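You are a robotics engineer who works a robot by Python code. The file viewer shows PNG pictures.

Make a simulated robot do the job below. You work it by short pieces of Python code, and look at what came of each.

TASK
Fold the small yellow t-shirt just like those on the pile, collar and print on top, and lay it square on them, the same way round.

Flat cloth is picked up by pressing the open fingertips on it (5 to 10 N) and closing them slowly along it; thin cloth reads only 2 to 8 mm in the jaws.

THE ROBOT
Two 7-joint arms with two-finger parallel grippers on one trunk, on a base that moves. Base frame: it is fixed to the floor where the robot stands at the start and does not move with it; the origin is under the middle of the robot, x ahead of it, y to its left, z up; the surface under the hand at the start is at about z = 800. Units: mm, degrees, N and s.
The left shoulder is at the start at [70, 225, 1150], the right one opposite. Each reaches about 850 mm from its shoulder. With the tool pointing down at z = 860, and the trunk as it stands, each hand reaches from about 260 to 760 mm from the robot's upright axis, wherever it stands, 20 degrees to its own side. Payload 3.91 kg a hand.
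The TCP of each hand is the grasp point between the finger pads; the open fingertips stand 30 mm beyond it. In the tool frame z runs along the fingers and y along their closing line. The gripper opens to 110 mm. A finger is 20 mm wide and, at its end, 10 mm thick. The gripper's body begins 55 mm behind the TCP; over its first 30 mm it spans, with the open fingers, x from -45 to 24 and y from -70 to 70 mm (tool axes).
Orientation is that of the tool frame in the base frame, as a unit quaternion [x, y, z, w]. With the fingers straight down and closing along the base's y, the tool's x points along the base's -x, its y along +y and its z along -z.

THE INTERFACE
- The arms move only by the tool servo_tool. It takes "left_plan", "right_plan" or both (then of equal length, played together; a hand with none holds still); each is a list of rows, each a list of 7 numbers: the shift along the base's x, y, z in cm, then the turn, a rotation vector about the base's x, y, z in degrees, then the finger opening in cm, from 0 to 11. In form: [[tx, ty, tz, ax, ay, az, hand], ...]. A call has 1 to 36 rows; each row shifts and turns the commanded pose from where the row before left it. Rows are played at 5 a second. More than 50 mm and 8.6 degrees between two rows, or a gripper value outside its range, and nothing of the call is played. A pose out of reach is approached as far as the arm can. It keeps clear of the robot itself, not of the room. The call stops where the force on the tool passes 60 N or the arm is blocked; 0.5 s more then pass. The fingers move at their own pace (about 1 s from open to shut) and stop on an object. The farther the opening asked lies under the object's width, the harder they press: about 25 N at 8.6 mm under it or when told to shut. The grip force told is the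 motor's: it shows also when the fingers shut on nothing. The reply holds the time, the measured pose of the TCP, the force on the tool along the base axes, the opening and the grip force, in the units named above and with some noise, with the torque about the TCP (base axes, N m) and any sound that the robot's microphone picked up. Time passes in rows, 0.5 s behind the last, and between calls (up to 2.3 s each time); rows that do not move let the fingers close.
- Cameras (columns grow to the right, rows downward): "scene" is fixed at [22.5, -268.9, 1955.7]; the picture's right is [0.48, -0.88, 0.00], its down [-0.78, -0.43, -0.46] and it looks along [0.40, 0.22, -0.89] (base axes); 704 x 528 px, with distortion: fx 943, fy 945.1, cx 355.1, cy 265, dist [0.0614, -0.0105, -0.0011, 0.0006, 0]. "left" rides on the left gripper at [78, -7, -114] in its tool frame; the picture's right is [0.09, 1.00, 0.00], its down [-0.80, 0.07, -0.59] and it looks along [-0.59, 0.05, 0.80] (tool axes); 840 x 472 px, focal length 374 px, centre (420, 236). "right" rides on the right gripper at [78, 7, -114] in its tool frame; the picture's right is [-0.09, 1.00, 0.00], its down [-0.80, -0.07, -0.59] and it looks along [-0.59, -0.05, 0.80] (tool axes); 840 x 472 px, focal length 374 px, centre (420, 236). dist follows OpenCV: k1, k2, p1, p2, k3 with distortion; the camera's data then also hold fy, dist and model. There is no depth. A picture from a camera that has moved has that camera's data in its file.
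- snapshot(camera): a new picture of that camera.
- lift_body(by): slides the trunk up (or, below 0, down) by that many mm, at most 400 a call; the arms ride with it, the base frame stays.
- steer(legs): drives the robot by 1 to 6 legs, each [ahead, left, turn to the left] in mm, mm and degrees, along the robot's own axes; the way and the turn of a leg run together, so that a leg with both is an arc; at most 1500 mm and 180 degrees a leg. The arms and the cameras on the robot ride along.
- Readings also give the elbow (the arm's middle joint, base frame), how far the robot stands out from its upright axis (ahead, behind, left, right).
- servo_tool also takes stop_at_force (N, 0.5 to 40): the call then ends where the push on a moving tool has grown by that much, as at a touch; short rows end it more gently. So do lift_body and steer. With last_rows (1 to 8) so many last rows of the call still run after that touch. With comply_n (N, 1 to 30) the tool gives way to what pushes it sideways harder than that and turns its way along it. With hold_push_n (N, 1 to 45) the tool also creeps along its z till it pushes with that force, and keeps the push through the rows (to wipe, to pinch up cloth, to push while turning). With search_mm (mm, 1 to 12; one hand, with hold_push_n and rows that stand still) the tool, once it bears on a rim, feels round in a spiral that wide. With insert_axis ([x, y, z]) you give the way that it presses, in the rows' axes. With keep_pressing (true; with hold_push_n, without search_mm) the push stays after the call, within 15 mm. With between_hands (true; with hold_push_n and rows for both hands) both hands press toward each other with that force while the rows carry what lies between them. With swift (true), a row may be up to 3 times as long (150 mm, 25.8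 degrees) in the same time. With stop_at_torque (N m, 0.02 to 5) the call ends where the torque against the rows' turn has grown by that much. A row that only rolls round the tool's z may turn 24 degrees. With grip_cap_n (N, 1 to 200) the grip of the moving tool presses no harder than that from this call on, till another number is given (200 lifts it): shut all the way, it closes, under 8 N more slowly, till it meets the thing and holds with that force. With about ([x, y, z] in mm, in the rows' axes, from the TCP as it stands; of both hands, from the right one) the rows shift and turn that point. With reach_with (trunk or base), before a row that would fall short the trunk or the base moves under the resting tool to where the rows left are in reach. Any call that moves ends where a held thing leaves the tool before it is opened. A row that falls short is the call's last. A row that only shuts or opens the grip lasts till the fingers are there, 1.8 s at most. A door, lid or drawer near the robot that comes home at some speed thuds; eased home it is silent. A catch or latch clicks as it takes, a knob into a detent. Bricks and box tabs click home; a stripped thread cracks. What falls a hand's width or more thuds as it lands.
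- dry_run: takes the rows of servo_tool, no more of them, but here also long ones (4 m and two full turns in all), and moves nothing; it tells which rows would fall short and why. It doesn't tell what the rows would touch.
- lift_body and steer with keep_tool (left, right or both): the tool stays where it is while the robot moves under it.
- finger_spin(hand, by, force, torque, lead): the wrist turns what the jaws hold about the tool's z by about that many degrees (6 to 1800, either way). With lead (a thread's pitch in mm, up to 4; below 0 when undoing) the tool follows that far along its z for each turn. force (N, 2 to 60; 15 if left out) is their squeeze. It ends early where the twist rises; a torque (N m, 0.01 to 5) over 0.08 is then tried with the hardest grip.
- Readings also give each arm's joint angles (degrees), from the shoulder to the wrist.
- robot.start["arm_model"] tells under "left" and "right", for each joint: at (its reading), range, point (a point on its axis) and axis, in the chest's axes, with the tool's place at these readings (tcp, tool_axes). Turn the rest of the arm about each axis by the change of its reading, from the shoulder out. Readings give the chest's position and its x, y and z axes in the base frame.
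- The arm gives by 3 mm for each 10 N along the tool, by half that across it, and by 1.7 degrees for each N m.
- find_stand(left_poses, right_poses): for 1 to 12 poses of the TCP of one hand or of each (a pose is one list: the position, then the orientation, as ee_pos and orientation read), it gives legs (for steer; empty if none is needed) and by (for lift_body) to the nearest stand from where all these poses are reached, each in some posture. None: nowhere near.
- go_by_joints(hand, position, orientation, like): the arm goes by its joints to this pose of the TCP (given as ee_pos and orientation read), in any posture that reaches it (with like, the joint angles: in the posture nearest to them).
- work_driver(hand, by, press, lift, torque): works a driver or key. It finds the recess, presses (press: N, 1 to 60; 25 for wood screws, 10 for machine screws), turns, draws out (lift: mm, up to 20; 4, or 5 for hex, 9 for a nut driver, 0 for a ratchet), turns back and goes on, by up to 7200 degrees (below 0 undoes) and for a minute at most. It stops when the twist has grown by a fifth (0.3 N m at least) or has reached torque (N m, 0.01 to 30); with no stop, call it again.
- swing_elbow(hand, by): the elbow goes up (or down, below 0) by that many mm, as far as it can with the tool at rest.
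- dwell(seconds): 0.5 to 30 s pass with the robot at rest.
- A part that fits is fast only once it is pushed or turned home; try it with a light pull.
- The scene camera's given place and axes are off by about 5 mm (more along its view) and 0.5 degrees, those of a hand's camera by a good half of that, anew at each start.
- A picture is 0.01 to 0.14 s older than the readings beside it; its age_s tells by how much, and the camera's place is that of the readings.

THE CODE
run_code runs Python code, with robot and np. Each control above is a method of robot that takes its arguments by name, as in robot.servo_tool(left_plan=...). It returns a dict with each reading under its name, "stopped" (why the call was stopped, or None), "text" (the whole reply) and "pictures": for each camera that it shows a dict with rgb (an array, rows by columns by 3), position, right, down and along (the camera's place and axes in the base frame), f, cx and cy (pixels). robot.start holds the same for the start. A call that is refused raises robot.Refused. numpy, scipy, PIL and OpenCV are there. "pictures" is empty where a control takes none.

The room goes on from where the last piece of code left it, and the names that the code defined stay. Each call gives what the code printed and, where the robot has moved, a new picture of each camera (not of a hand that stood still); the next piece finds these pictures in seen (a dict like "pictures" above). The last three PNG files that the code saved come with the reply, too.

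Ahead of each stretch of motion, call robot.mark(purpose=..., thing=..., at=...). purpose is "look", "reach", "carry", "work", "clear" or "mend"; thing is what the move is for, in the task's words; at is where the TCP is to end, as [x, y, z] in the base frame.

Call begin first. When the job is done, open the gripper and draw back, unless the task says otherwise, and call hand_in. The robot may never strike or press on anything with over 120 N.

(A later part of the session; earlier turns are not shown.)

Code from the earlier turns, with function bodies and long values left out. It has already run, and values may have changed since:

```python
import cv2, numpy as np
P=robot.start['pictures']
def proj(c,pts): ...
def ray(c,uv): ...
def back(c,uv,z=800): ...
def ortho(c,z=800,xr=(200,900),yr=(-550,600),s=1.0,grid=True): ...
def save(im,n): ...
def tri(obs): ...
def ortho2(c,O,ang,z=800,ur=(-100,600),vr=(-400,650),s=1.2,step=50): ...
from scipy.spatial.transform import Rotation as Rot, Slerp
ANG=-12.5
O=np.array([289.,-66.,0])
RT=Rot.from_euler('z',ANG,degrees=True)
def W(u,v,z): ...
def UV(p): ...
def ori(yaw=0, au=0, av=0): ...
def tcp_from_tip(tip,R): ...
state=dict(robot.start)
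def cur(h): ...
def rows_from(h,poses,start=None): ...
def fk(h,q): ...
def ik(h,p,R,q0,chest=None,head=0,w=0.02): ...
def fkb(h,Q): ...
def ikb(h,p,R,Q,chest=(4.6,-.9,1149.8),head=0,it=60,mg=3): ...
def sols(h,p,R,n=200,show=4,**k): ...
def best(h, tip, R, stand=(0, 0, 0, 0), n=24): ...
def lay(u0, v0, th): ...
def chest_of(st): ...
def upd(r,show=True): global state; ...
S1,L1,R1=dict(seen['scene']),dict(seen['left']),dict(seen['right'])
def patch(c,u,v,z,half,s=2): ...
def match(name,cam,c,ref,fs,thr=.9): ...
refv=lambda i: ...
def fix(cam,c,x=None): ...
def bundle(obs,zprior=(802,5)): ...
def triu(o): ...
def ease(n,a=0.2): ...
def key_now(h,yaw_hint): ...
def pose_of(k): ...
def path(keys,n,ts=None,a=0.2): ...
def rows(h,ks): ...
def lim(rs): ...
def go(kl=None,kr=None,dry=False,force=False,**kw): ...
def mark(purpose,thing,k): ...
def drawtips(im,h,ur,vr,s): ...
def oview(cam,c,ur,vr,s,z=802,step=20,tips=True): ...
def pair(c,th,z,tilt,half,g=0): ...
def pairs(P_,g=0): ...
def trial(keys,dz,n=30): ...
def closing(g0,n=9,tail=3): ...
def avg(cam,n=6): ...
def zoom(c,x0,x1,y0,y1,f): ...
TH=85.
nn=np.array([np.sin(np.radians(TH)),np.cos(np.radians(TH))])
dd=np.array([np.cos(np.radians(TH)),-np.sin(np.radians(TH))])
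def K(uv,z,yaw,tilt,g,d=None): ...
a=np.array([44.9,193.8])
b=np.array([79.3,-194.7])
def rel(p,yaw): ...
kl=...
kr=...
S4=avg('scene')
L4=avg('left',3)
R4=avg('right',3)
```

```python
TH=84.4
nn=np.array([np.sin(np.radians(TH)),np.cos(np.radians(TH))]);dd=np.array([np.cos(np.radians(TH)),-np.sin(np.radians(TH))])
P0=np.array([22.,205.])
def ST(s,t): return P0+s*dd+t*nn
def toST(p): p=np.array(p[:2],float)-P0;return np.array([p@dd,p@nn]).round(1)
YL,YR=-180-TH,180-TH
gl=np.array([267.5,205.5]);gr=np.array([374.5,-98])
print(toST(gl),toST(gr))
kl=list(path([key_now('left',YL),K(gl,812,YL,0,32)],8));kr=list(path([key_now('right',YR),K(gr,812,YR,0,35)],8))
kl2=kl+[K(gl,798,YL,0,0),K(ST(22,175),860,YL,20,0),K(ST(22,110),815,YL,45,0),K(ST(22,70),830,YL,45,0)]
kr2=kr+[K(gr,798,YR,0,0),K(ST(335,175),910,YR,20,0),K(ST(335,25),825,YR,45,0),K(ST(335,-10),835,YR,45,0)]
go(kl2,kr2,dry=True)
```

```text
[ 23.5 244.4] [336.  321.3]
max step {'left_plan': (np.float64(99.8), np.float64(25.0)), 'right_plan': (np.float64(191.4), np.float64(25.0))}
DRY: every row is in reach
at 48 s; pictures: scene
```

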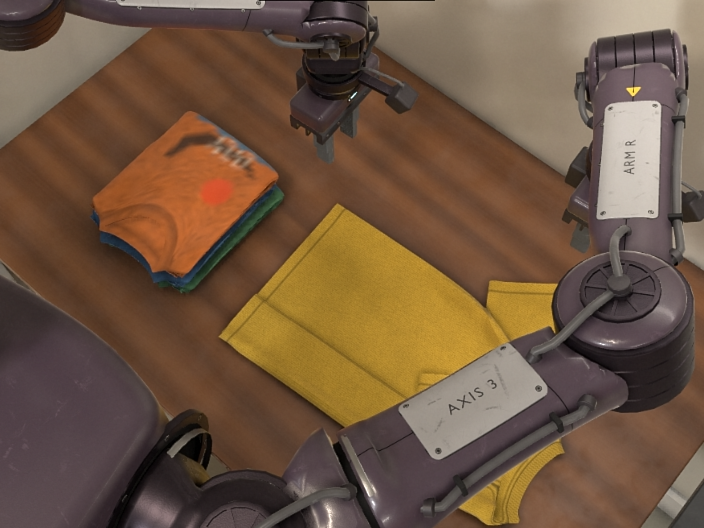

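```python
kl=list(path([key_now('left',YL),K(gl,814,YL,0,32)],9,a=.3));kr=list(path([key_now('right',YR),K(gr,814,YR,0,35)],9,a=.3))
mark('reach','small yellow t-shirt, far hem corner and sleeve tip',kr[-1])
r=go(kl,kr)
save(np.hstack([oview('left',seen['left'],(220,320),(150,250),6,z=804,step=10),oview('right',seen['right'],(320,420),(-150,-50),6,z=804,step=10)]),'a.png')
```

```text
max step {'left_plan': (np.float64(24.0), np.float64(0.1)), 'right_plan': (np.float64(24.1), np.float64(0.1))}
t 51.0 stopped None base [16.0, 82.3, -0.1] chest z 1299.8
  left tip uv [267.9 205.  814.7] F [-1.2, 0.7, 0.4] open 33.7 grip 0.1 q [  80.  -12. -128.   35.  -59.   21. -130.]
  right tip uv [375.  -98.5 813.6] F [2.1, 1.6, -0.9] open 36.3 grip 0.1 q [  79.   23. -121.   36.  -59.   20.   29.]
  | left joints allow a turn about the tool's z of: [60.0, -360.0]
  | right joints allow a turn about the tool's z of: [180.0, -220.0]
at 51 s; pictures: scene, right, left, a.png
```

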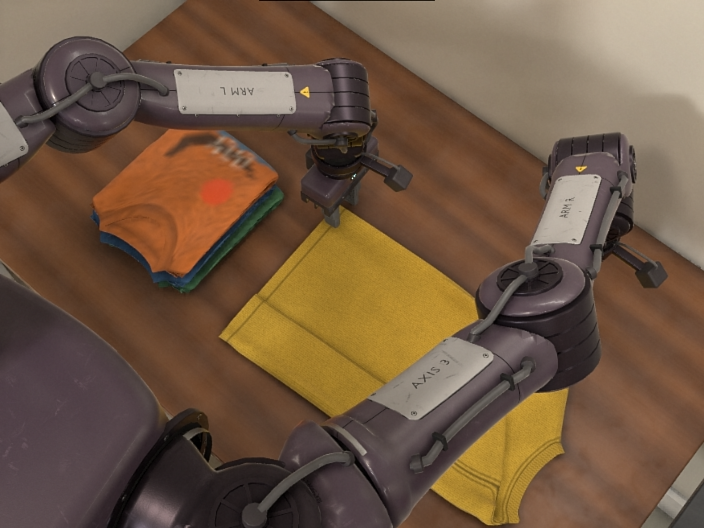

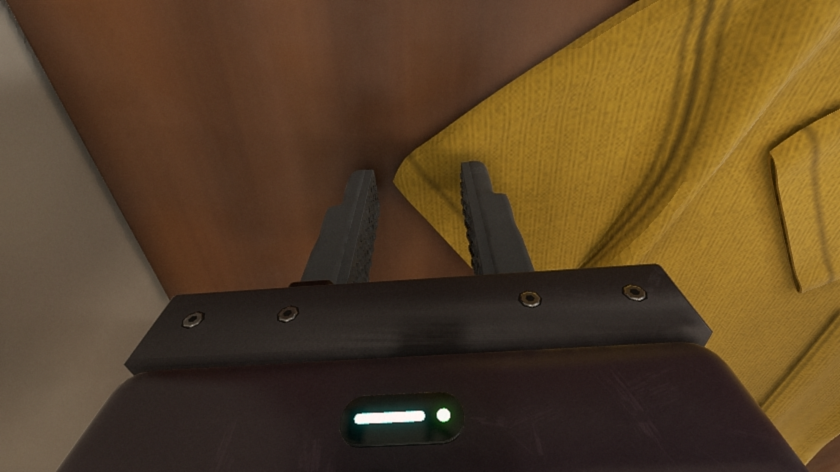

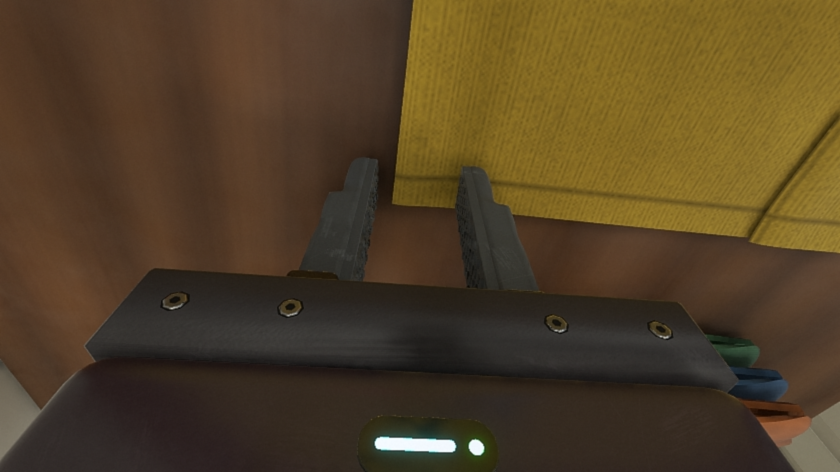

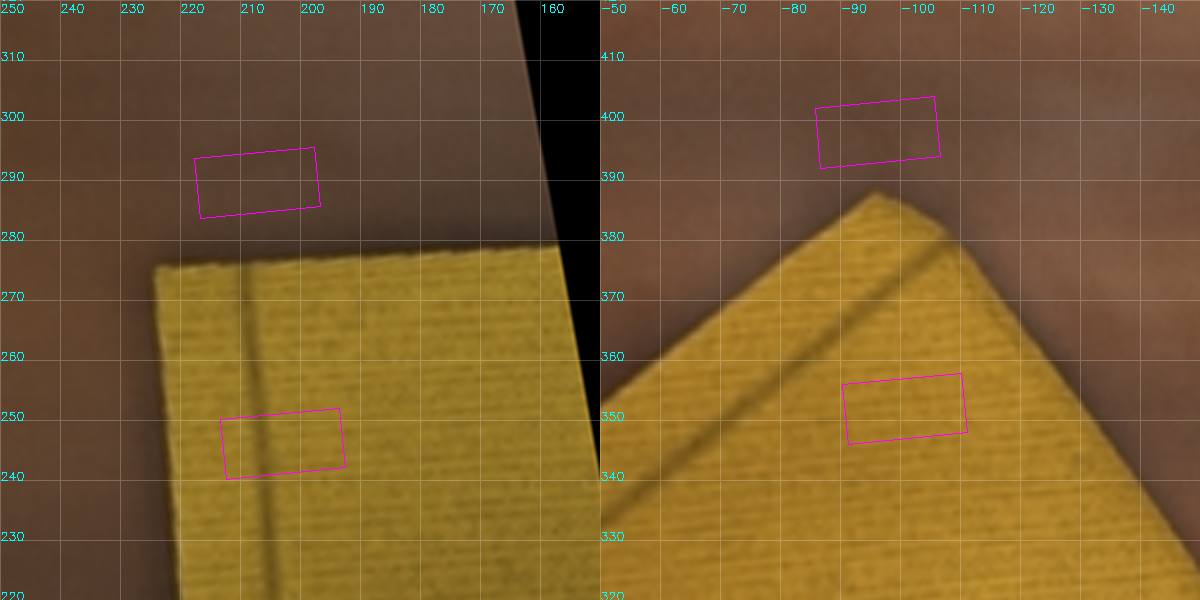

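```python
def vec(uv,z=0): return [float(x) for x in RT.apply([uv[0],uv[1],z])/10]
def press_rows(g,down=8,n=5,shift=(0,0)): return [vec(np.array(shift)/2,-down/2)+[0,0,0,g/10]]*2+[[0,0,0,0,0,0,g/10]]*n
def close_rows(g,shift=(0,0),n=6,tail=3):
    gs=list(np.linspace(g,g/n*0.0,n+1)[1:]/10)
    return [vec(np.array(shift)/n)+[0,0,0,float(x)] for x in gs]+[[0,0,0,0,0,0,0]]*tail
mark('work','small yellow t-shirt, pinch far hem corner and sleeve tip',K(gr,802,YR,0,0))
r=upd(robot.servo_tool(left_plan=press_rows(33.7),right_plan=press_rows(36.3),hold_push_n=7))
if state['left_force'][2]>4 and state['right_force'][2]>4:
    r=upd(robot.servo_tool(left_plan=close_rows(33.7,-12*nn),right_plan=close_rows(36.3),hold_push_n=7))
```

```text
t 52.5 stopped None base [16.0, 82.3, -0.1] chest z 1299.9
  left tip uv [267.6 205.4 802.1] F [-0.8, 1.2, 6.4] open 33.7 grip 0.5 q [  77.  -15. -131.   29.  -58.   25. -131.]
  right tip uv [375.6 -98.8 802.4] F [2.6, -0.4, 8.0] open 36.0 grip 0.0 q [  77.   20. -122.   31.  -58.   23.   28.]
  | left joints allow a turn about the tool's z of: [50.0, -50.0]
  | right joints allow a turn about the tool's z of: [160.0, -220.0]
t 54.5 stopped None base [16.0, 82.3, -0.1] chest z 1299.9
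  left tip uv [256.7 204.1 802.3] F [1.3, 1.5, 7.1] open 2.6 grip 21.0 q [  79.  -11. -127.   38.  -58.   19. -129.]
  right tip uv [374.9 -98.3 802.5] F [-2.1, 0.5, 6.4] open 2.6 grip 24.3 q [  76.   19. -122.   29.  -59.   24.   28.]
  | left joints allow a turn about the tool's z of: [60.0, -360.0]
  | right joints allow a turn about the tool's z of: [160.0, -220.0]
at 55 s; pictures: scene, right, left
```

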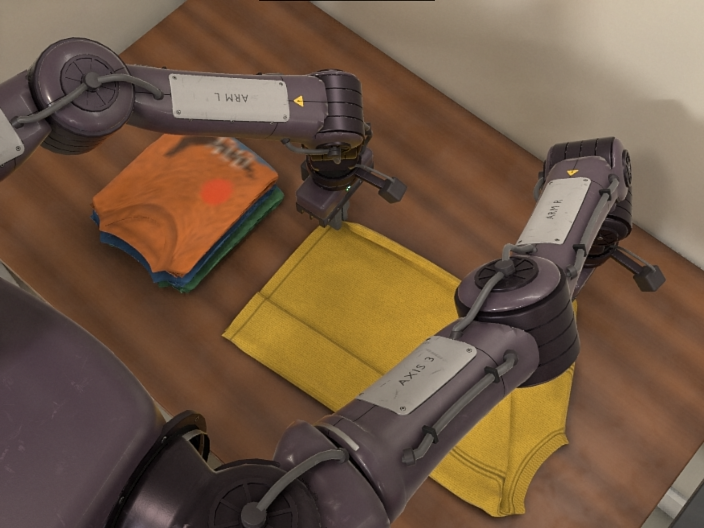

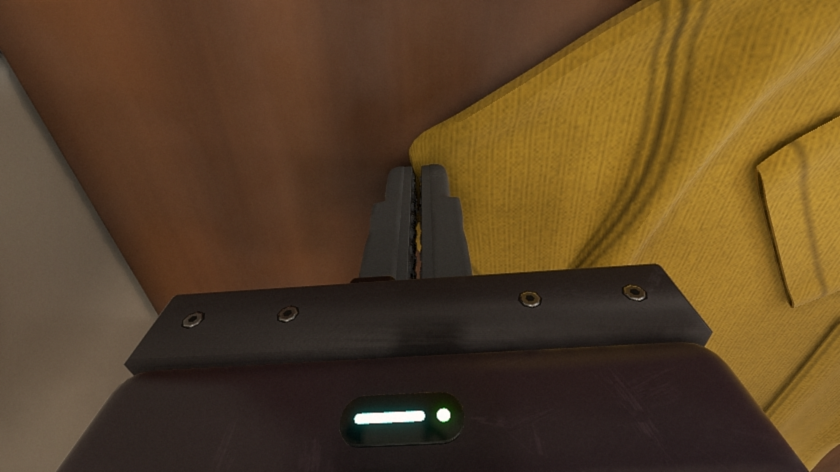

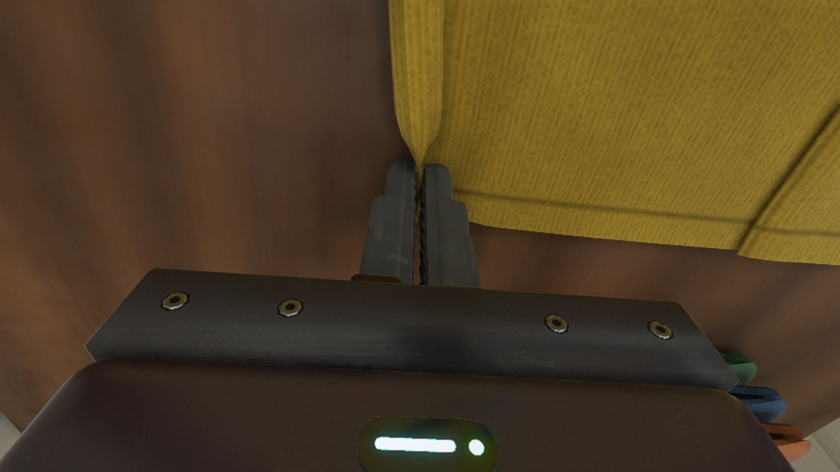

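```python
S5=avg('scene');L5=avg('left',3);R5=avg('right',3)
save(oview('scene',S5,(-20,440),(-300,280),2.2,z=805),'a.png')
save(oview('right',R5,(100,420),(-200,100),3,z=805),'b.png')
save(np.hstack([zoom(L5,340,520,60,300,4),zoom(R5,340,520,60,300,4)]),'c.png')
```

```text
at 55 s; pictures: a.png, b.png, c.png
```

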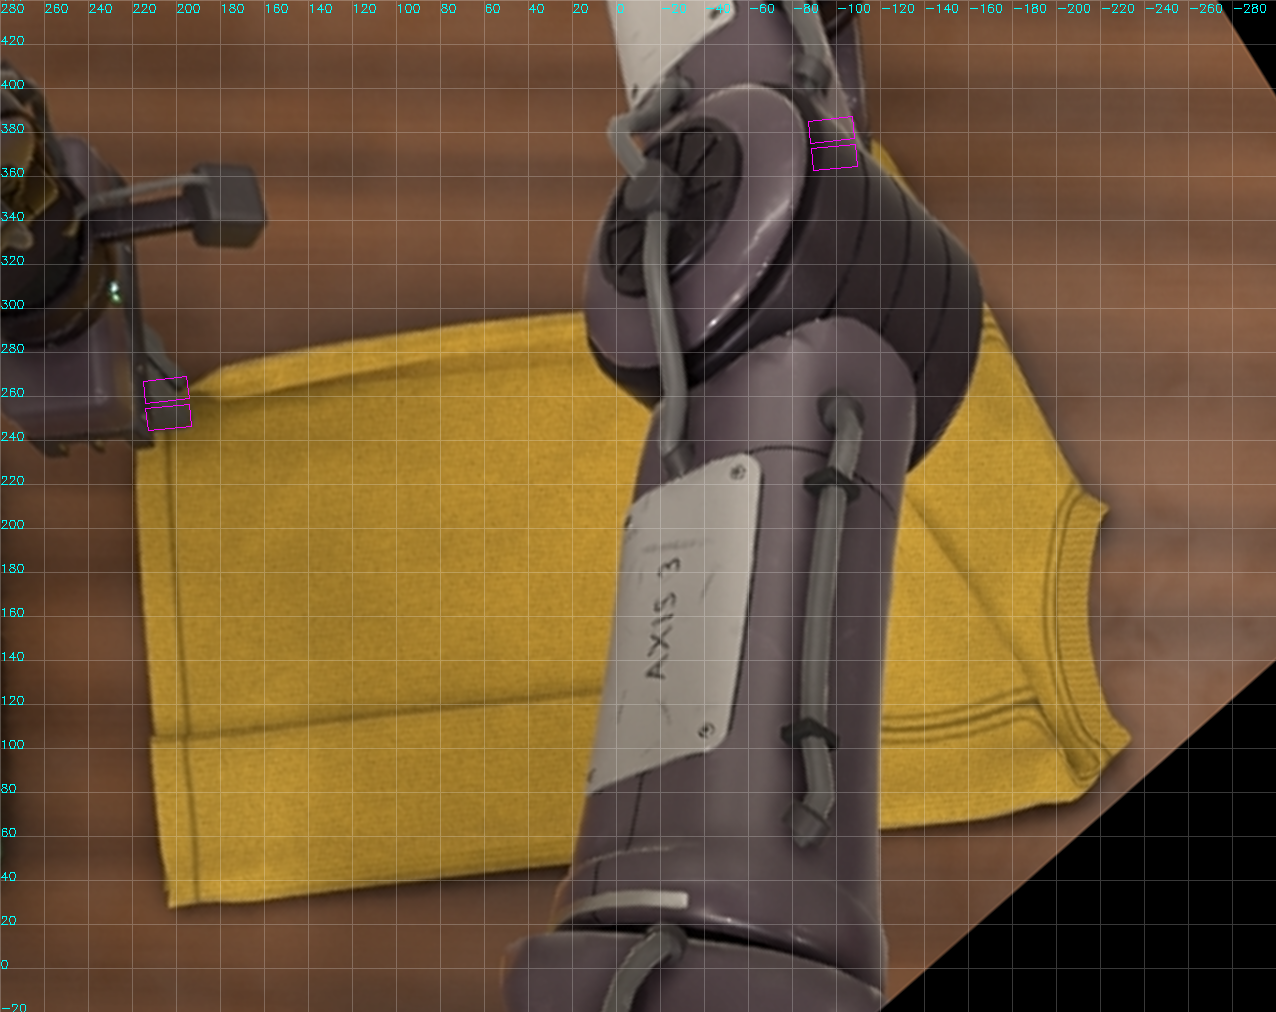

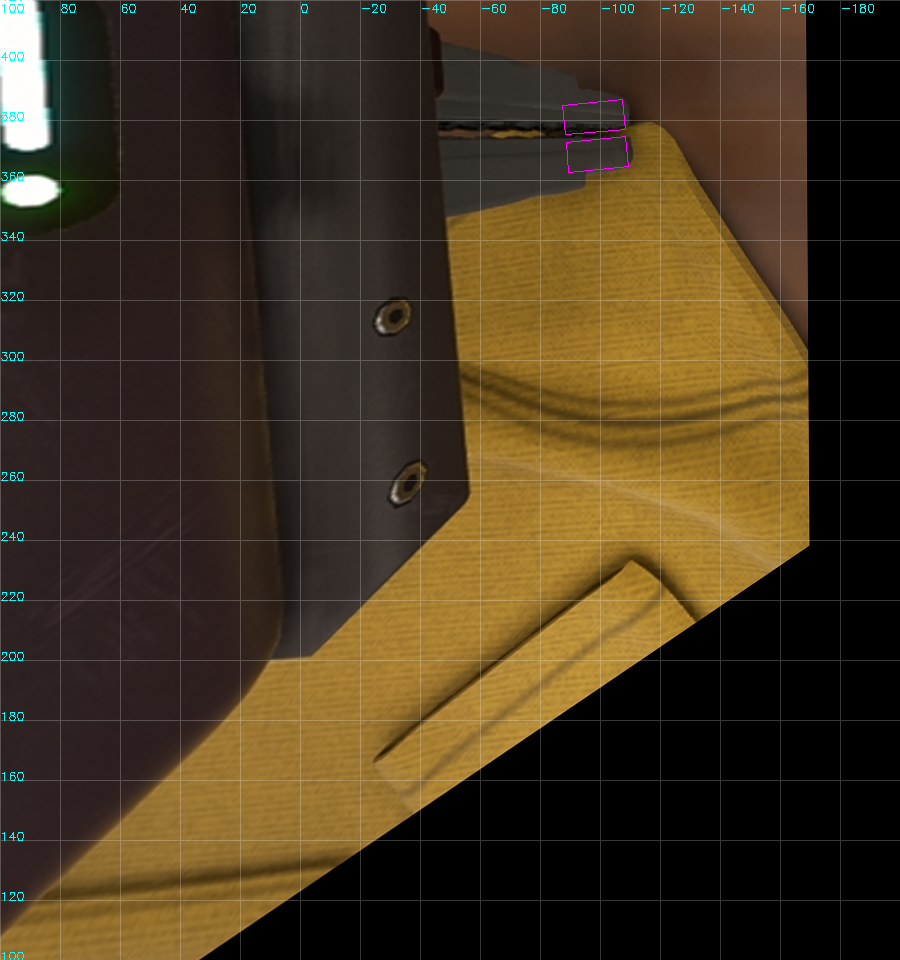

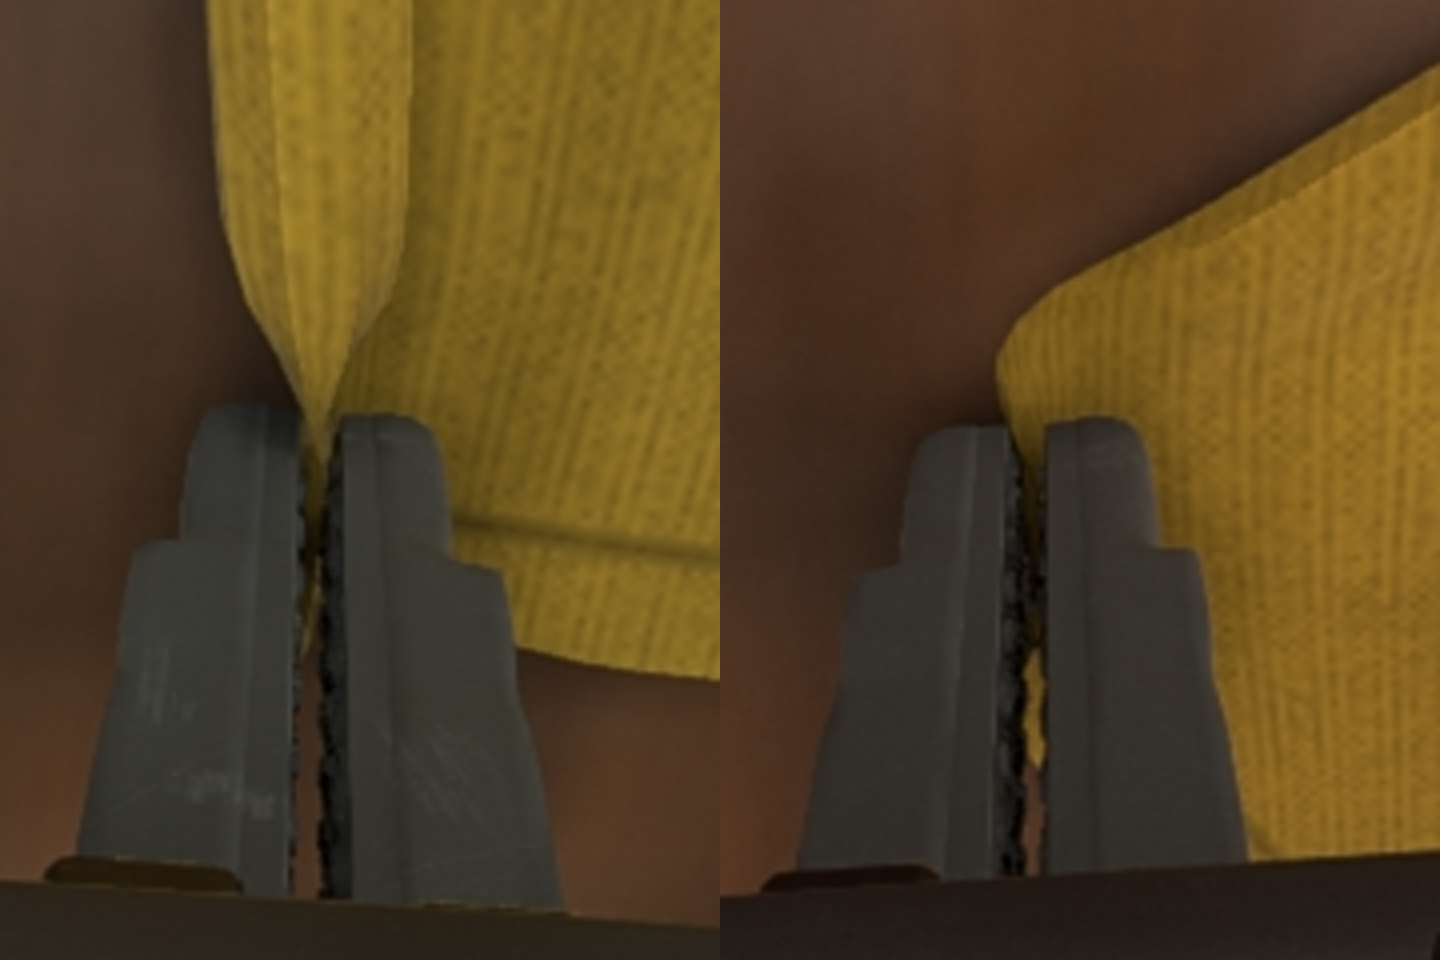

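```python
TH=83.5
nn=np.array([np.sin(np.radians(TH)),np.cos(np.radians(TH))]);dd=np.array([np.cos(np.radians(TH)),-np.sin(np.radians(TH))])
P0=np.array([25.5,203.]);YL,YR=-180-TH,180-TH
kL,kR=key_now('left',YL),key_now('right',YR);sL,tL=toST(kL);sR,tR=toST(kR);print(sL,tL,sR,tR,kL[3:],kR[3:])
def arc(s0,s1,t0,t1,z0,z1,h,yaw,tilt,f):
    ph=np.pi*f;w=(1-np.cos(ph))/2;w=.65*w+.35*f
    return K(ST(s0+(s1-s0)*min(1,3*f),t0+(t1-t0)*w),z0+(z1-z0)*f+h*np.sin(ph),yaw,tilt*min(1,f*1.15),0)
fs=ease(14,.2)*.82
kl=[arc(sL,sL-1,tL,124,802.3,813,42,YL,40,f) for f in fs]
kr=[arc(sR,sR+1,tR,34,802.5,821,108,YR,40,f) for f in fs]
print(toST(kl[-1]),kl[-1][2],toST(kr[-1]),kr[-1][2])
mark('work','small yellow t-shirt, fold the second side in',kr[-1])
r=go(kl,kr)
```

```text
25.1 229.8 339.0 313.0 [np.float64(-264.394773703644), np.float64(0.02551006949583597), np.float64(-0.16011252280149638), 2.6] [np.float64(95.52923849908186), np.float64(0.016542526579180934), np.float64(0.41271485373454064), 2.6]
[ 24.1 136. ] 833.5787253891178 [340.   65.7] 875.5392938577316
max step {'left_plan': (np.float64(11.7), np.float64(3.2)), 'right_plan': (np.float64(28.4), np.float64(3.2))}
t 58.3 stopped None base [16.0, 82.3, -0.1] chest z 1299.8
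  left tip uv [163.3 194.2 829.7] F [-1.1, 0.3, 0.6] open 2.6 grip 21.2 q [  85.    8. -130.  100.  -44.  -49. -100.]
  right tip uv [ 127.8 -128.1  873.3] F [1.4, -0.2, -1.2] open 2.3 grip 23.9 q [  68.   87. -129.  133.   12.  -49.   -2.]
  | left joints allow a turn about the tool's z of: [90.0, -360.0]
  | right joints allow a turn about the tool's z of: [170.0, -170.0]
at 58 s; pictures: scene, right, left
```

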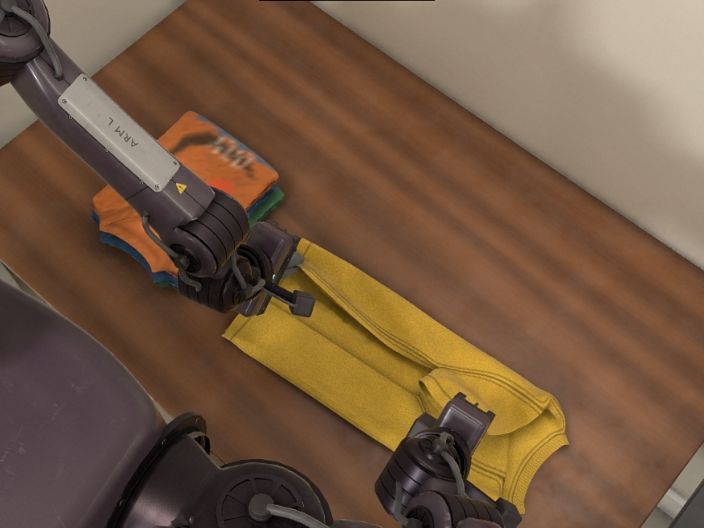

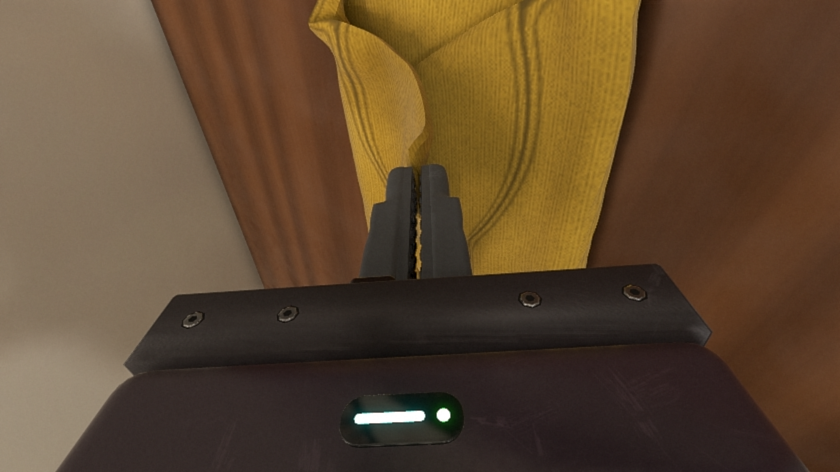

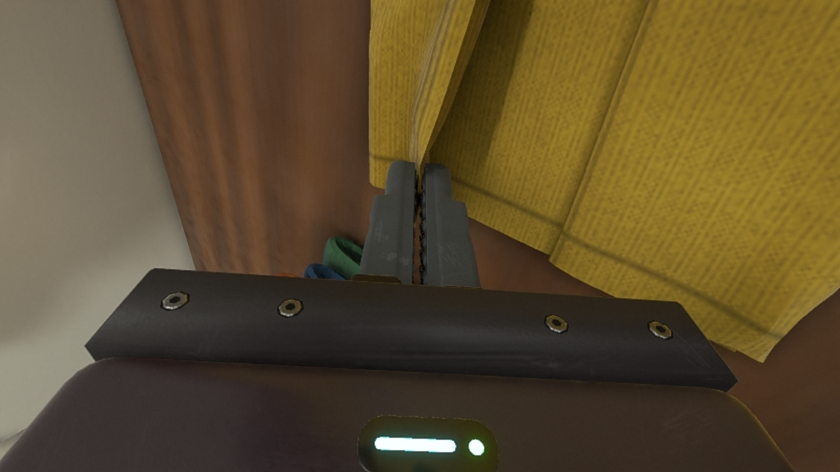

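```python
def sview(cam,c,z=807,sr=(-30,480),tr=(-30,260),s=2.6,step=20):
    # strip frame picture: t up, s to the right
    Ow=W(P0[0],P0[1],0)[:2]
    im=ortho2(fix(cam,c),Ow,ANG+90-TH,z=z,ur=tr,vr=(-sr[1],-sr[0]),s=s,step=step)
    for h in('left','right'):
        p,R=cur(h);g=state[h+'_opening']/2
        for sg in(1,-1):
            q=[toST(UV(p+R.apply([x,sg*y,30]))) for x,y in((10,g),(-10,g),(-10,g+10),(10,g+10))]
            cv2.polylines(im,[np.array([[(a[0]-sr[0])*s,(tr[1]-a[1])*s] for a in q]).round().astype(np.int32)],True,(255,0,255),1)
    return im
S6=avg('scene');save(sview('scene',S6),'a.png');save(zoom(S6,380,590,330,528,5.5),'b.png')
```

```text
at 58 s; pictures: a.png, b.png
```

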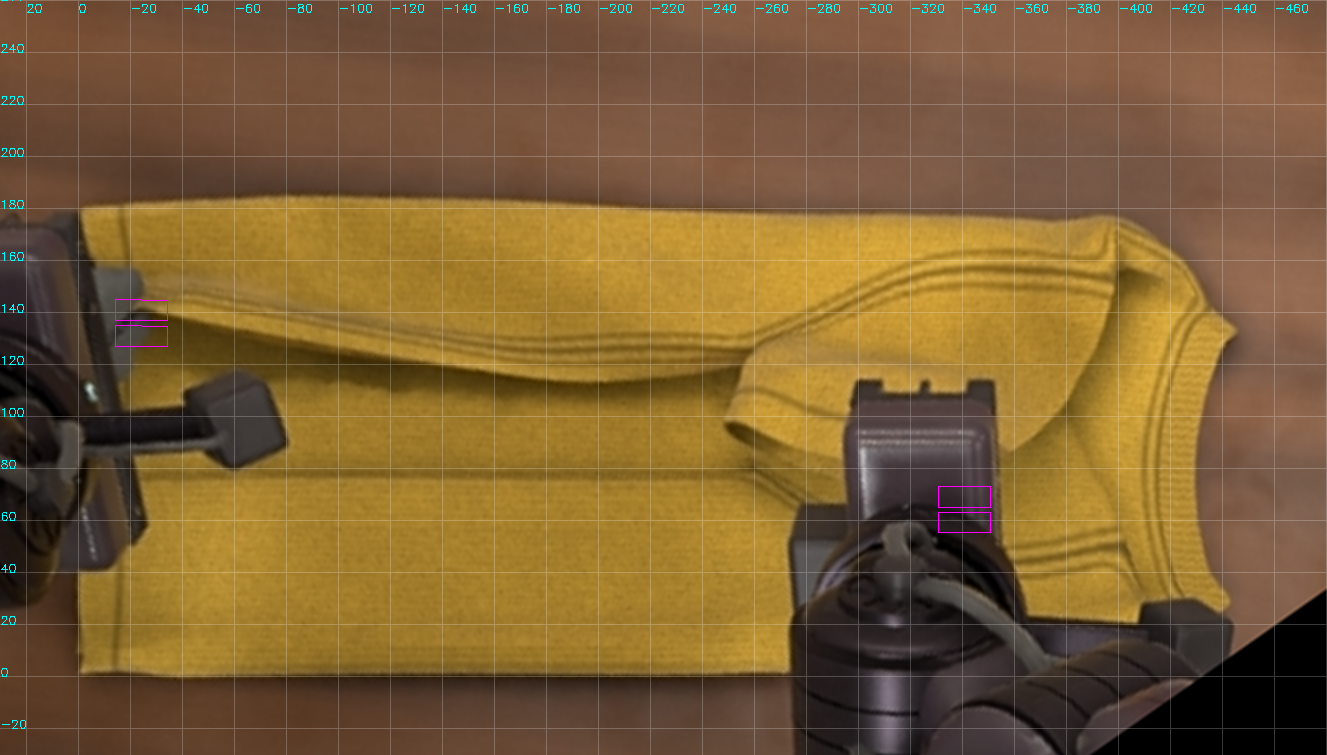

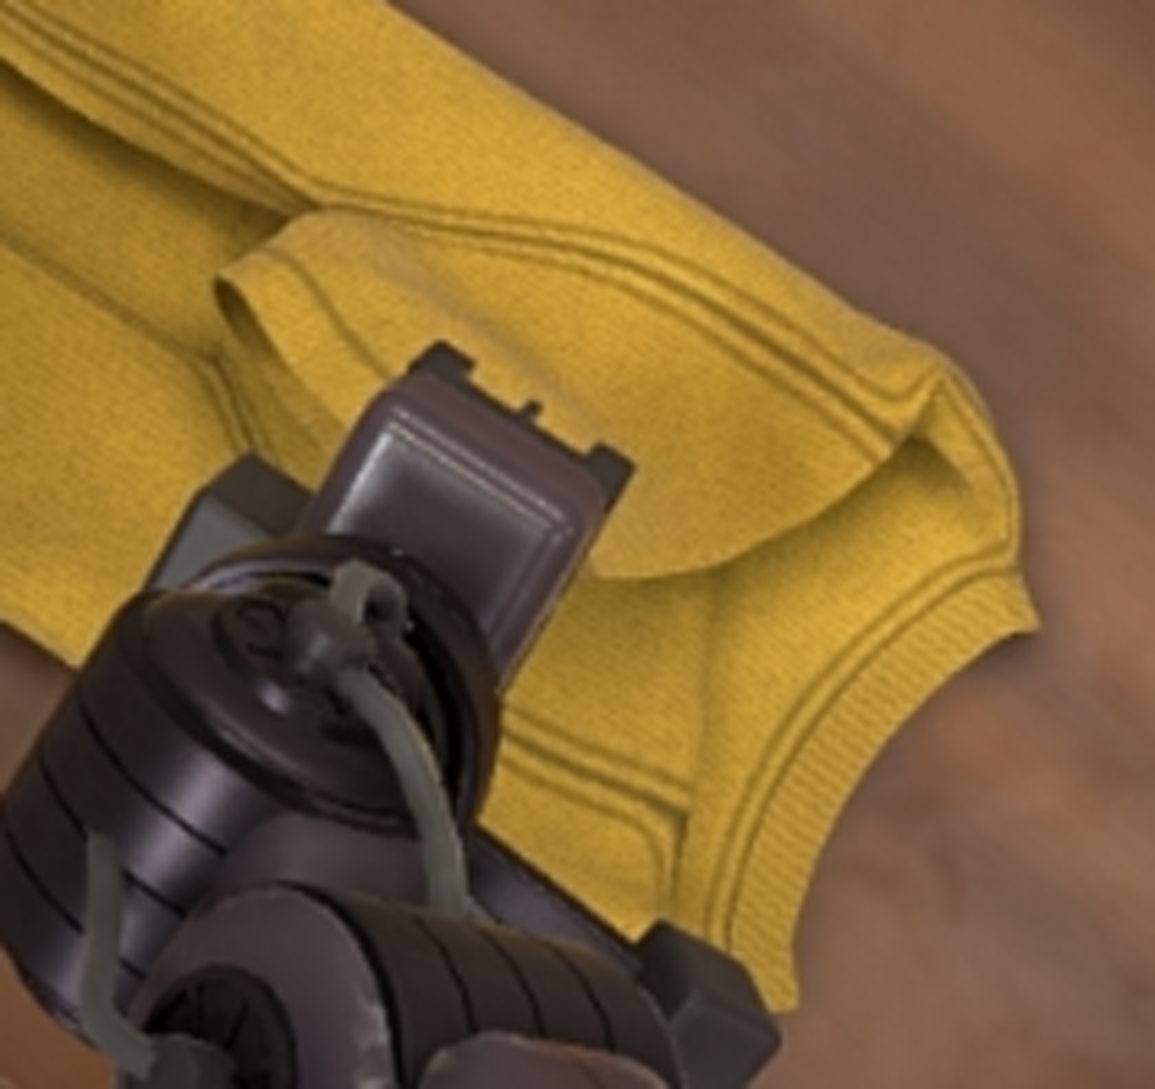

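```python
kl=path([[*key_now('left',YL)[:6],0],K(ST(24,120),815,YL,42,0)],5,a=.3)
kr=path([[*key_now('right',YR)[:6],0],K(ST(340,46),850,YR,42,0),K(ST(340,34),824,YR,45,0)],5,a=.3)
mark('work','small yellow t-shirt, fold the second side in',kr[-1])
r=go(kl,kr)
S6=avg('scene');save(sview('scene',S6),'a.png')
```

```text
max step {'left_plan': (np.float64(6.3), np.float64(1.2)), 'right_plan': (np.float64(16.1), np.float64(2.2))}
t 59.8 stopped None base [16.0, 82.3, -0.1] chest z 1299.8
  left tip uv [146.9 192.6 815.2] F [-0.4, -0.3, 0.5] open 2.6 grip 20.4 q [  82.    6. -133.  100.  -42.  -57.  -98.]
  right tip uv [  97.7 -131.4  824.2] F [1.5, -0.2, 1.6] open 2.3 grip 24.0 q [  38.   74. -122.  123.   55.  -43.  -26.]
  | left joints allow a turn about the tool's z of: [90.0, -360.0]
  | right joints allow a turn about the tool's z of: [200.0, -150.0]
at 60 s; pictures: scene, right, left, a.png
```

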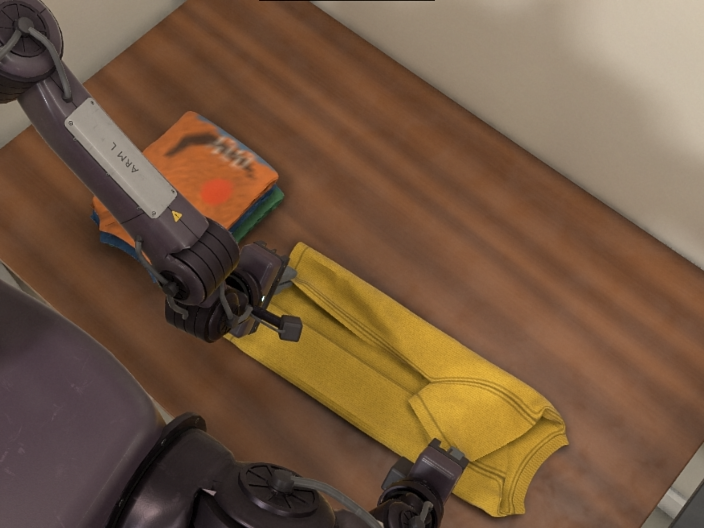

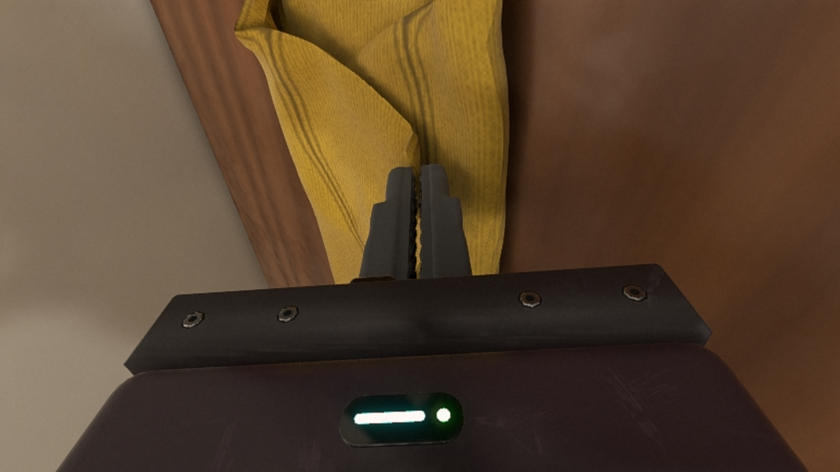

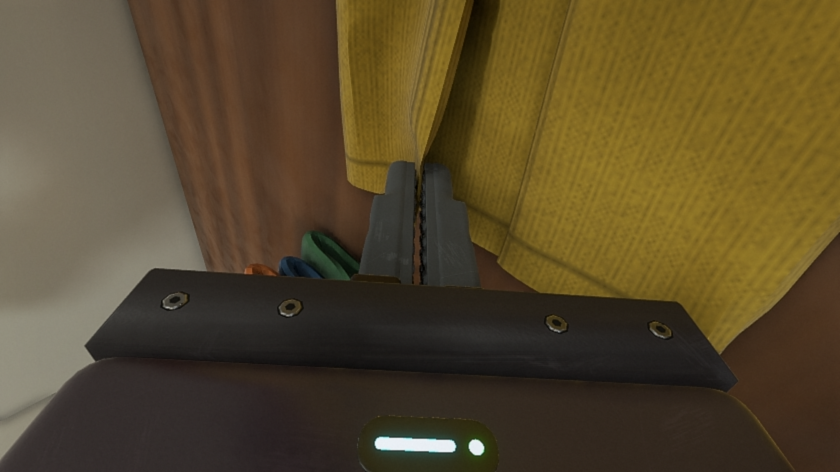

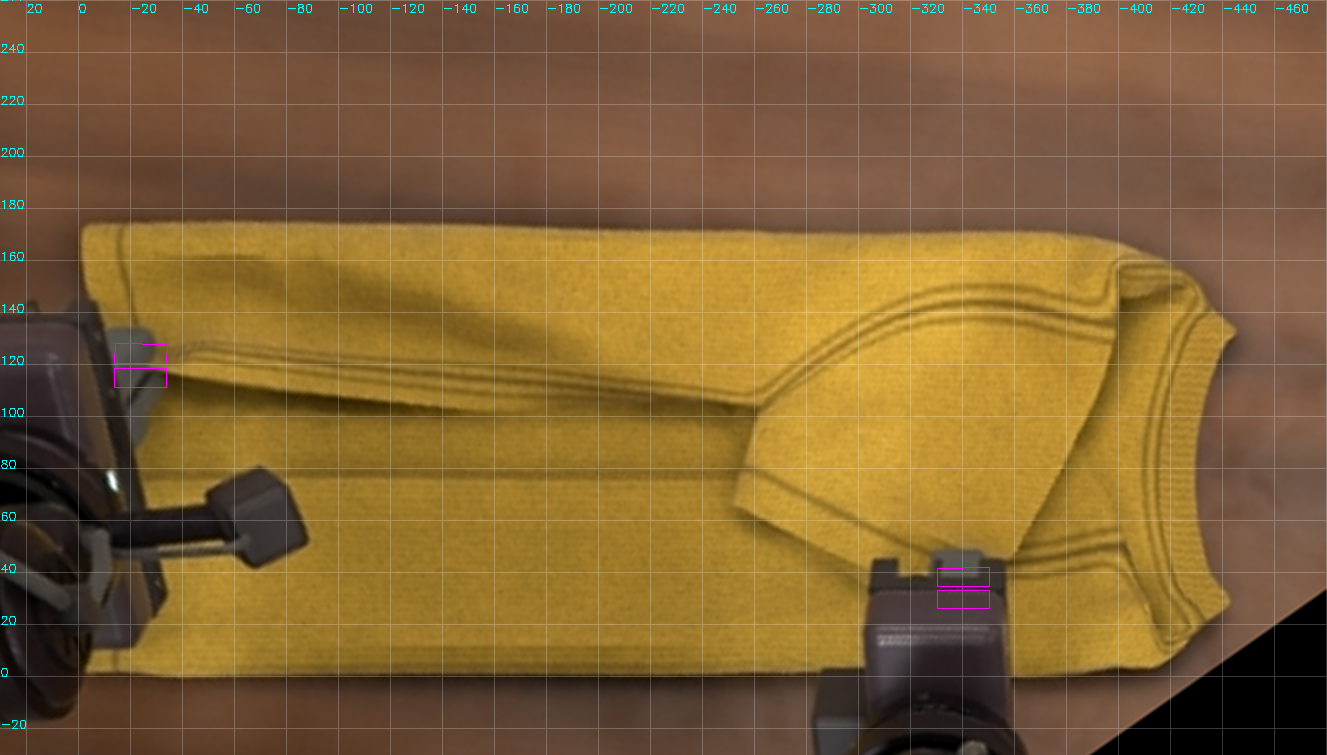

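```python
def camat(h,k):
    p,R,_=pose_of(k);c0=P[h];p0=np.array(robot.start[h+'_ee_pos']);R0_=Rot.from_quat(robot.start[h+'_orientation'])
    D=R*R0_.inv();c=dict(c0);c['position']=p+D.apply(c0['position']-p0)
    for n in('right','down','along'): c[n]=D.apply(c0[n])
    return c
c=camat('left',[10.1,93.2,1007.9,-180,0,0,0])
print('wall foot',[UV(back(c,p,0)[0]).round(0) for p in[(231,158),(240,215),(250,255)]])
print('base rim',[UV(back(c,p,250)[0]).round(0) for p in[(322,168),(327,185),(360,215),(470,212),(490,198),(500,180)]])
print('leg',[UV(back(c,p,0)[0]).round(0) for p in[(662,240),(730,205)]])
print('table corner',UV(back(c,(813,205),800)[0]).round(0))
print('table left edge',[UV(back(fix('scene',S6),p,800)[0]).round(0) for p in[(0,150),(185,2)]])
save(ortho2(fix('left',L4),(289,-66),ANG,z=0,ur=(-1500,900),vr=(-200,1800),s=.4,step=200),'a.png')
save(ortho2(fix('left',L1),(289,-66),ANG,z=0,ur=(-500,1900),vr=(-200,1800),s=.4,step=200),'b.png')
```

```text
wall foot [array([-494.,  679.,    0.]), array([-722.,  695.,    0.]), array([-913.,  693.,    0.])]
base rim [array([-376.,  320.,  250.]), array([-426.,  310.,  250.]), array([-516.,  221.,  250.]), array([-479.,  -92.,  250.]), array([-428., -140.,  250.]), array([-371., -156.,  250.])]
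leg [array([-700., -905.,    0.]), array([ -526., -1075.,     0.])]
table corner [ -91. -349.  800.]
table left edge [array([ 24., 653., 800.]), array([398., 654., 800.])]
at 60 s; pictures: a.png, b.png
```

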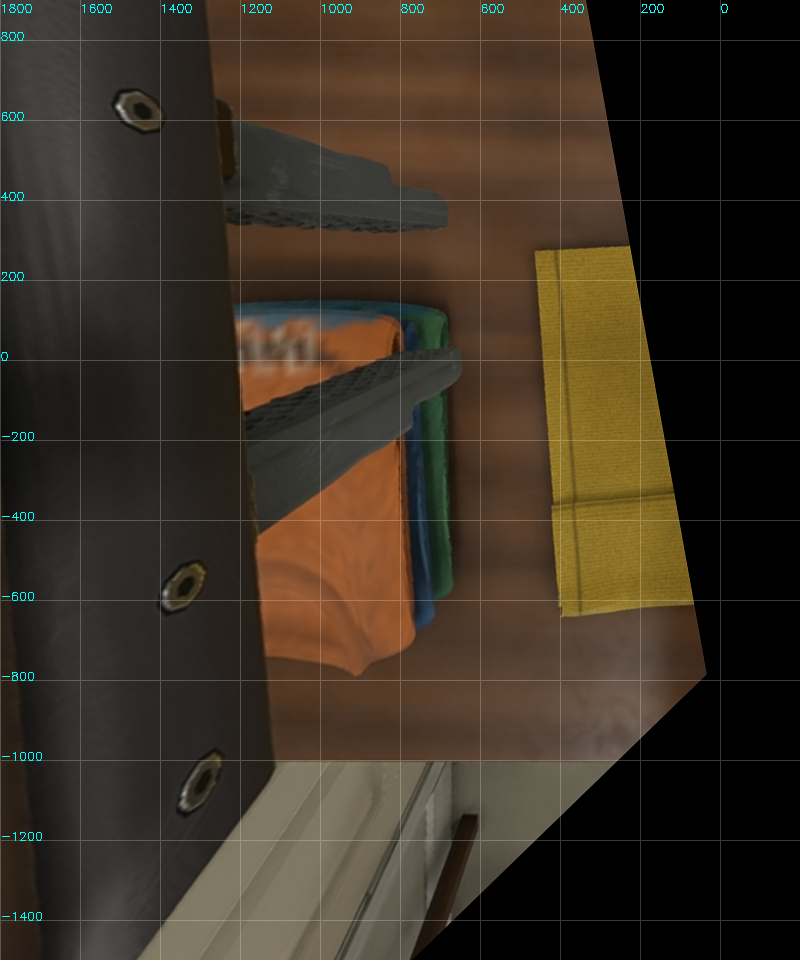

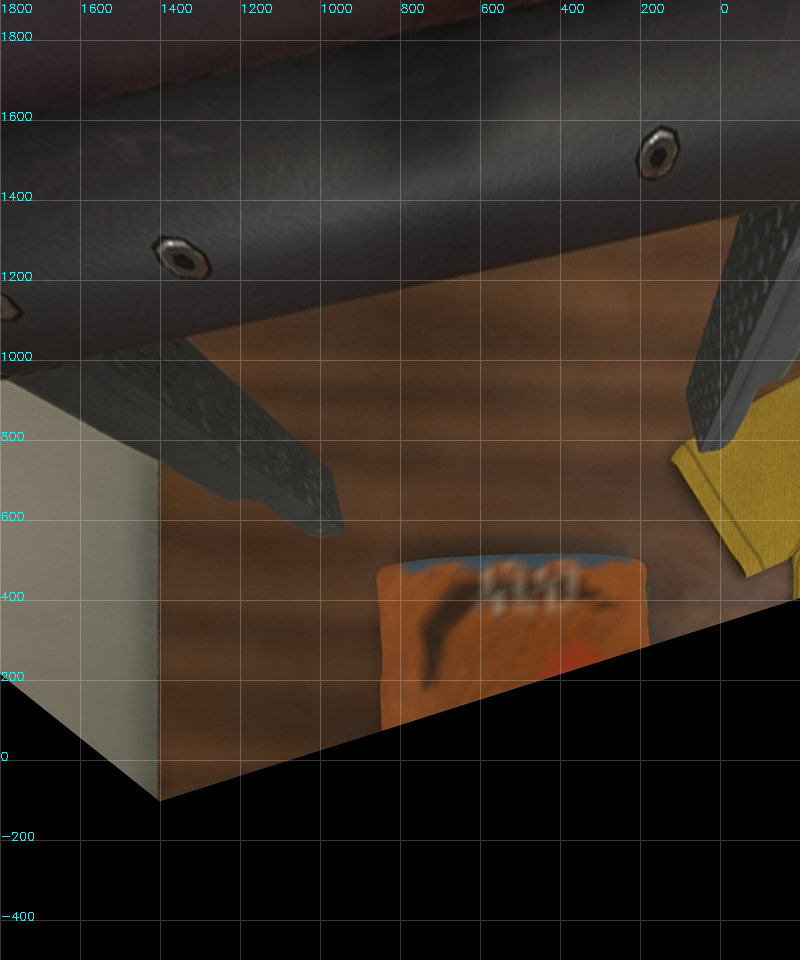

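```python
def tipR(k): return W(*k[:3]),ori(*k[3:6])
def KS(s,t,z,yaw,tilt_s=0,tilt_t=0,g=0):
    # tilt_t>0: fingers point along +n ; tilt_s>0: fingers point along +d
    p=ST(s,t);a=tilt_t*dd-tilt_s*nn
    return [p[0],p[1],z,yaw,a[0],a[1],g]
print(UV(O+ori(*KS(0,0,0,0,30,0)[3:6]).apply([0,0,1])).round(2))
yl=-270-TH+180;yr=90-TH
print(yl,yr)
Ck=[('st L','left',KS(12,153,803,yl)),('st R','right',KS(12,20,803,yr)),('top L','left',KS(30,153,1010,yl,-10)),('top R','right',KS(30,20,1010,yr,-10)),
    ('en L','left',KS(235,153,815,yl,-25)),('en R','right',KS(235,20,815,yr,-25)),('enL0','left',KS(235,153,815,yl,0)),('D L','left',KS(45,145,803,yl)),('D R','right',KS(45,28,803,yr))]
print(' '*20,*[k[0].rjust(12) for k in Ck])
for dz in(60,150):
  for hd in(0,-7,-12.5,-18,-25):
    st=(0,84,hd,dz);o=[best(h,*tipR(k),st,n=40) for n,h,k in Ck]
    print(str(st).ljust(20),*[(f'{x[0]}/{int(x[1][6])}' if x[0]>0 else '-').rjust(12) for x in o])
for dv,hd in((150,-20),(150,-28),(200,-28),(200,-35)):
    st=(0,dv,hd,100);o=[best(h,*tipR(k),st,n=40) for n,h,k in Ck]
    print(str(st).ljust(20),*[(f'{x[0]}/{int(x[1][6])}' if x[0]>0 else '-').rjust(12) for x in o])
Dk=[('top L','left',[5,435,1072,-88,0,15,0]),('top R','right',[5,312,1072,92,0,15,0]),('mid L','left',[115,439,970,-88,0,20,0]),('mid R','right',[115,316,970,92,0,20,0]),('en L','left',[225,443,872,-88,0,20,0]),('en R','right',[225,320,872,92,0,20,0]),('en30 L','left',[225,443,872,-88,0,30,0]),('en30 R','right',[225,320,872,92,0,30,0])]
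print(' '*20,*[k[0].rjust(12) for k in Dk])
for st in[(0,84,0,100),(0,84,10,100),(0,84,18,100),(0,84,10,150),(0,84,10,40),(0,150,5,100),(0,150,12,100),(0,200,0,100),(0,200,0,150),(0,250,-5,100)]:
    o=[best(h,*tipR(k),st,n=40) for n,h,k in Dk]
    print(str(st).ljust(20),*[(f'{x[0]}/{int(UV(x[2])[1])}' if x[0]>0 else '-').rjust(12) for x in o])
```

```text
[ 0.06 -0.5  -0.87]
-173.5 6.5
                             st L         st R        top L        top R         en L         en R         enL0          D L          D R
(0, 84, 0, 60)             23/-21      23/-164       16/-14      22/-161            -       18/135            -       24/-16      22/-166
(0, 84, -7, 60)            23/-17      17/-171       17/-10      27/-161            -       23/135            -       23/-13      21/-171
(0, 84, -12.5, 60)         23/-15       9/-171        15/-8      29/-164            -       26/138        9/-16       24/-11      13/-171
(0, 84, -18, 60)           23/-14        2/171        14/-5      24/-171            -       30/139        17/-6        23/-9        5/171
(0, 84, -25, 60)           21/-13        2/165        12/-3      16/-171            -       34/140         23/3        22/-8        7/167
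(0, 84, 0, 150)            26/-28      18/-170       16/-13      23/-162            -       30/126            -       22/-28      15/-171
(0, 84, -7, 150)           25/-24       12/171        17/-9      29/-166            -       34/125            -       25/-23       15/171
(0, 84, -12.5, 150)        26/-23       14/169        17/-5      26/-169            -       38/128        4/-31       26/-20       18/170
(0, 84, -18, 150)          27/-21        9/160        15/-4      20/-171            -       39/130       15/-21       26/-17       13/162
(0, 84, -25, 150)          27/-21        3/147        14/-1      10/-171            -       35/127        24/-6       27/-16        7/153
(0, 150, -20, 100)          25/-9       14/171         17/2      28/-171            -       35/127        5/-21        25/-5       20/171
(0, 150, -28, 100)          24/-7       10/163         15/5      19/-171            -       33/126        18/-3        24/-3       14/162
(0, 200, -28, 100)          24/-2       17/165         16/9      19/-171            -       32/121        6/-19         24/1       20/163
(0, 200, -35, 100)           23/0       11/156        15/11       25/171            -       30/118         19/2         24/3       15/155
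                            top L        top R        mid L        mid R         en L         en R       en30 L       en30 R
(0, 84, 0, 100)             3/542        11/13        7/485         2/54            -            -            -            -
(0, 84, 10, 100)            8/505        24/11        6/449        20/43            -            -            -            -
(0, 84, 18, 100)           12/483        28/13        3/407        24/37            -       13/113            -            -
(0, 84, 10, 150)           11/526        22/21        8/455        19/49            -            -            -            -
(0, 84, 10, 40)             6/479         23/0        4/432        20/37            -            -            -            -
(0, 150, 5, 100)           12/572        23/13       11/511        24/50            -        2/136            -            -
(0, 150, 12, 100)          13/554        30/16       10/484        23/44            -       16/113            -            -
(0, 200, 0, 100)           15/610        29/16       13/558        21/60            -        6/154            -            -
(0, 200, 0, 150)           16/626        30/30       12/565        23/64            -        1/157            -            -
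(0, 250, -5, 100)          18/652        28/20       15/594        23/67        7/490        7/165            -            -
at 60 s; pictures: none, as the robot has not moved
```

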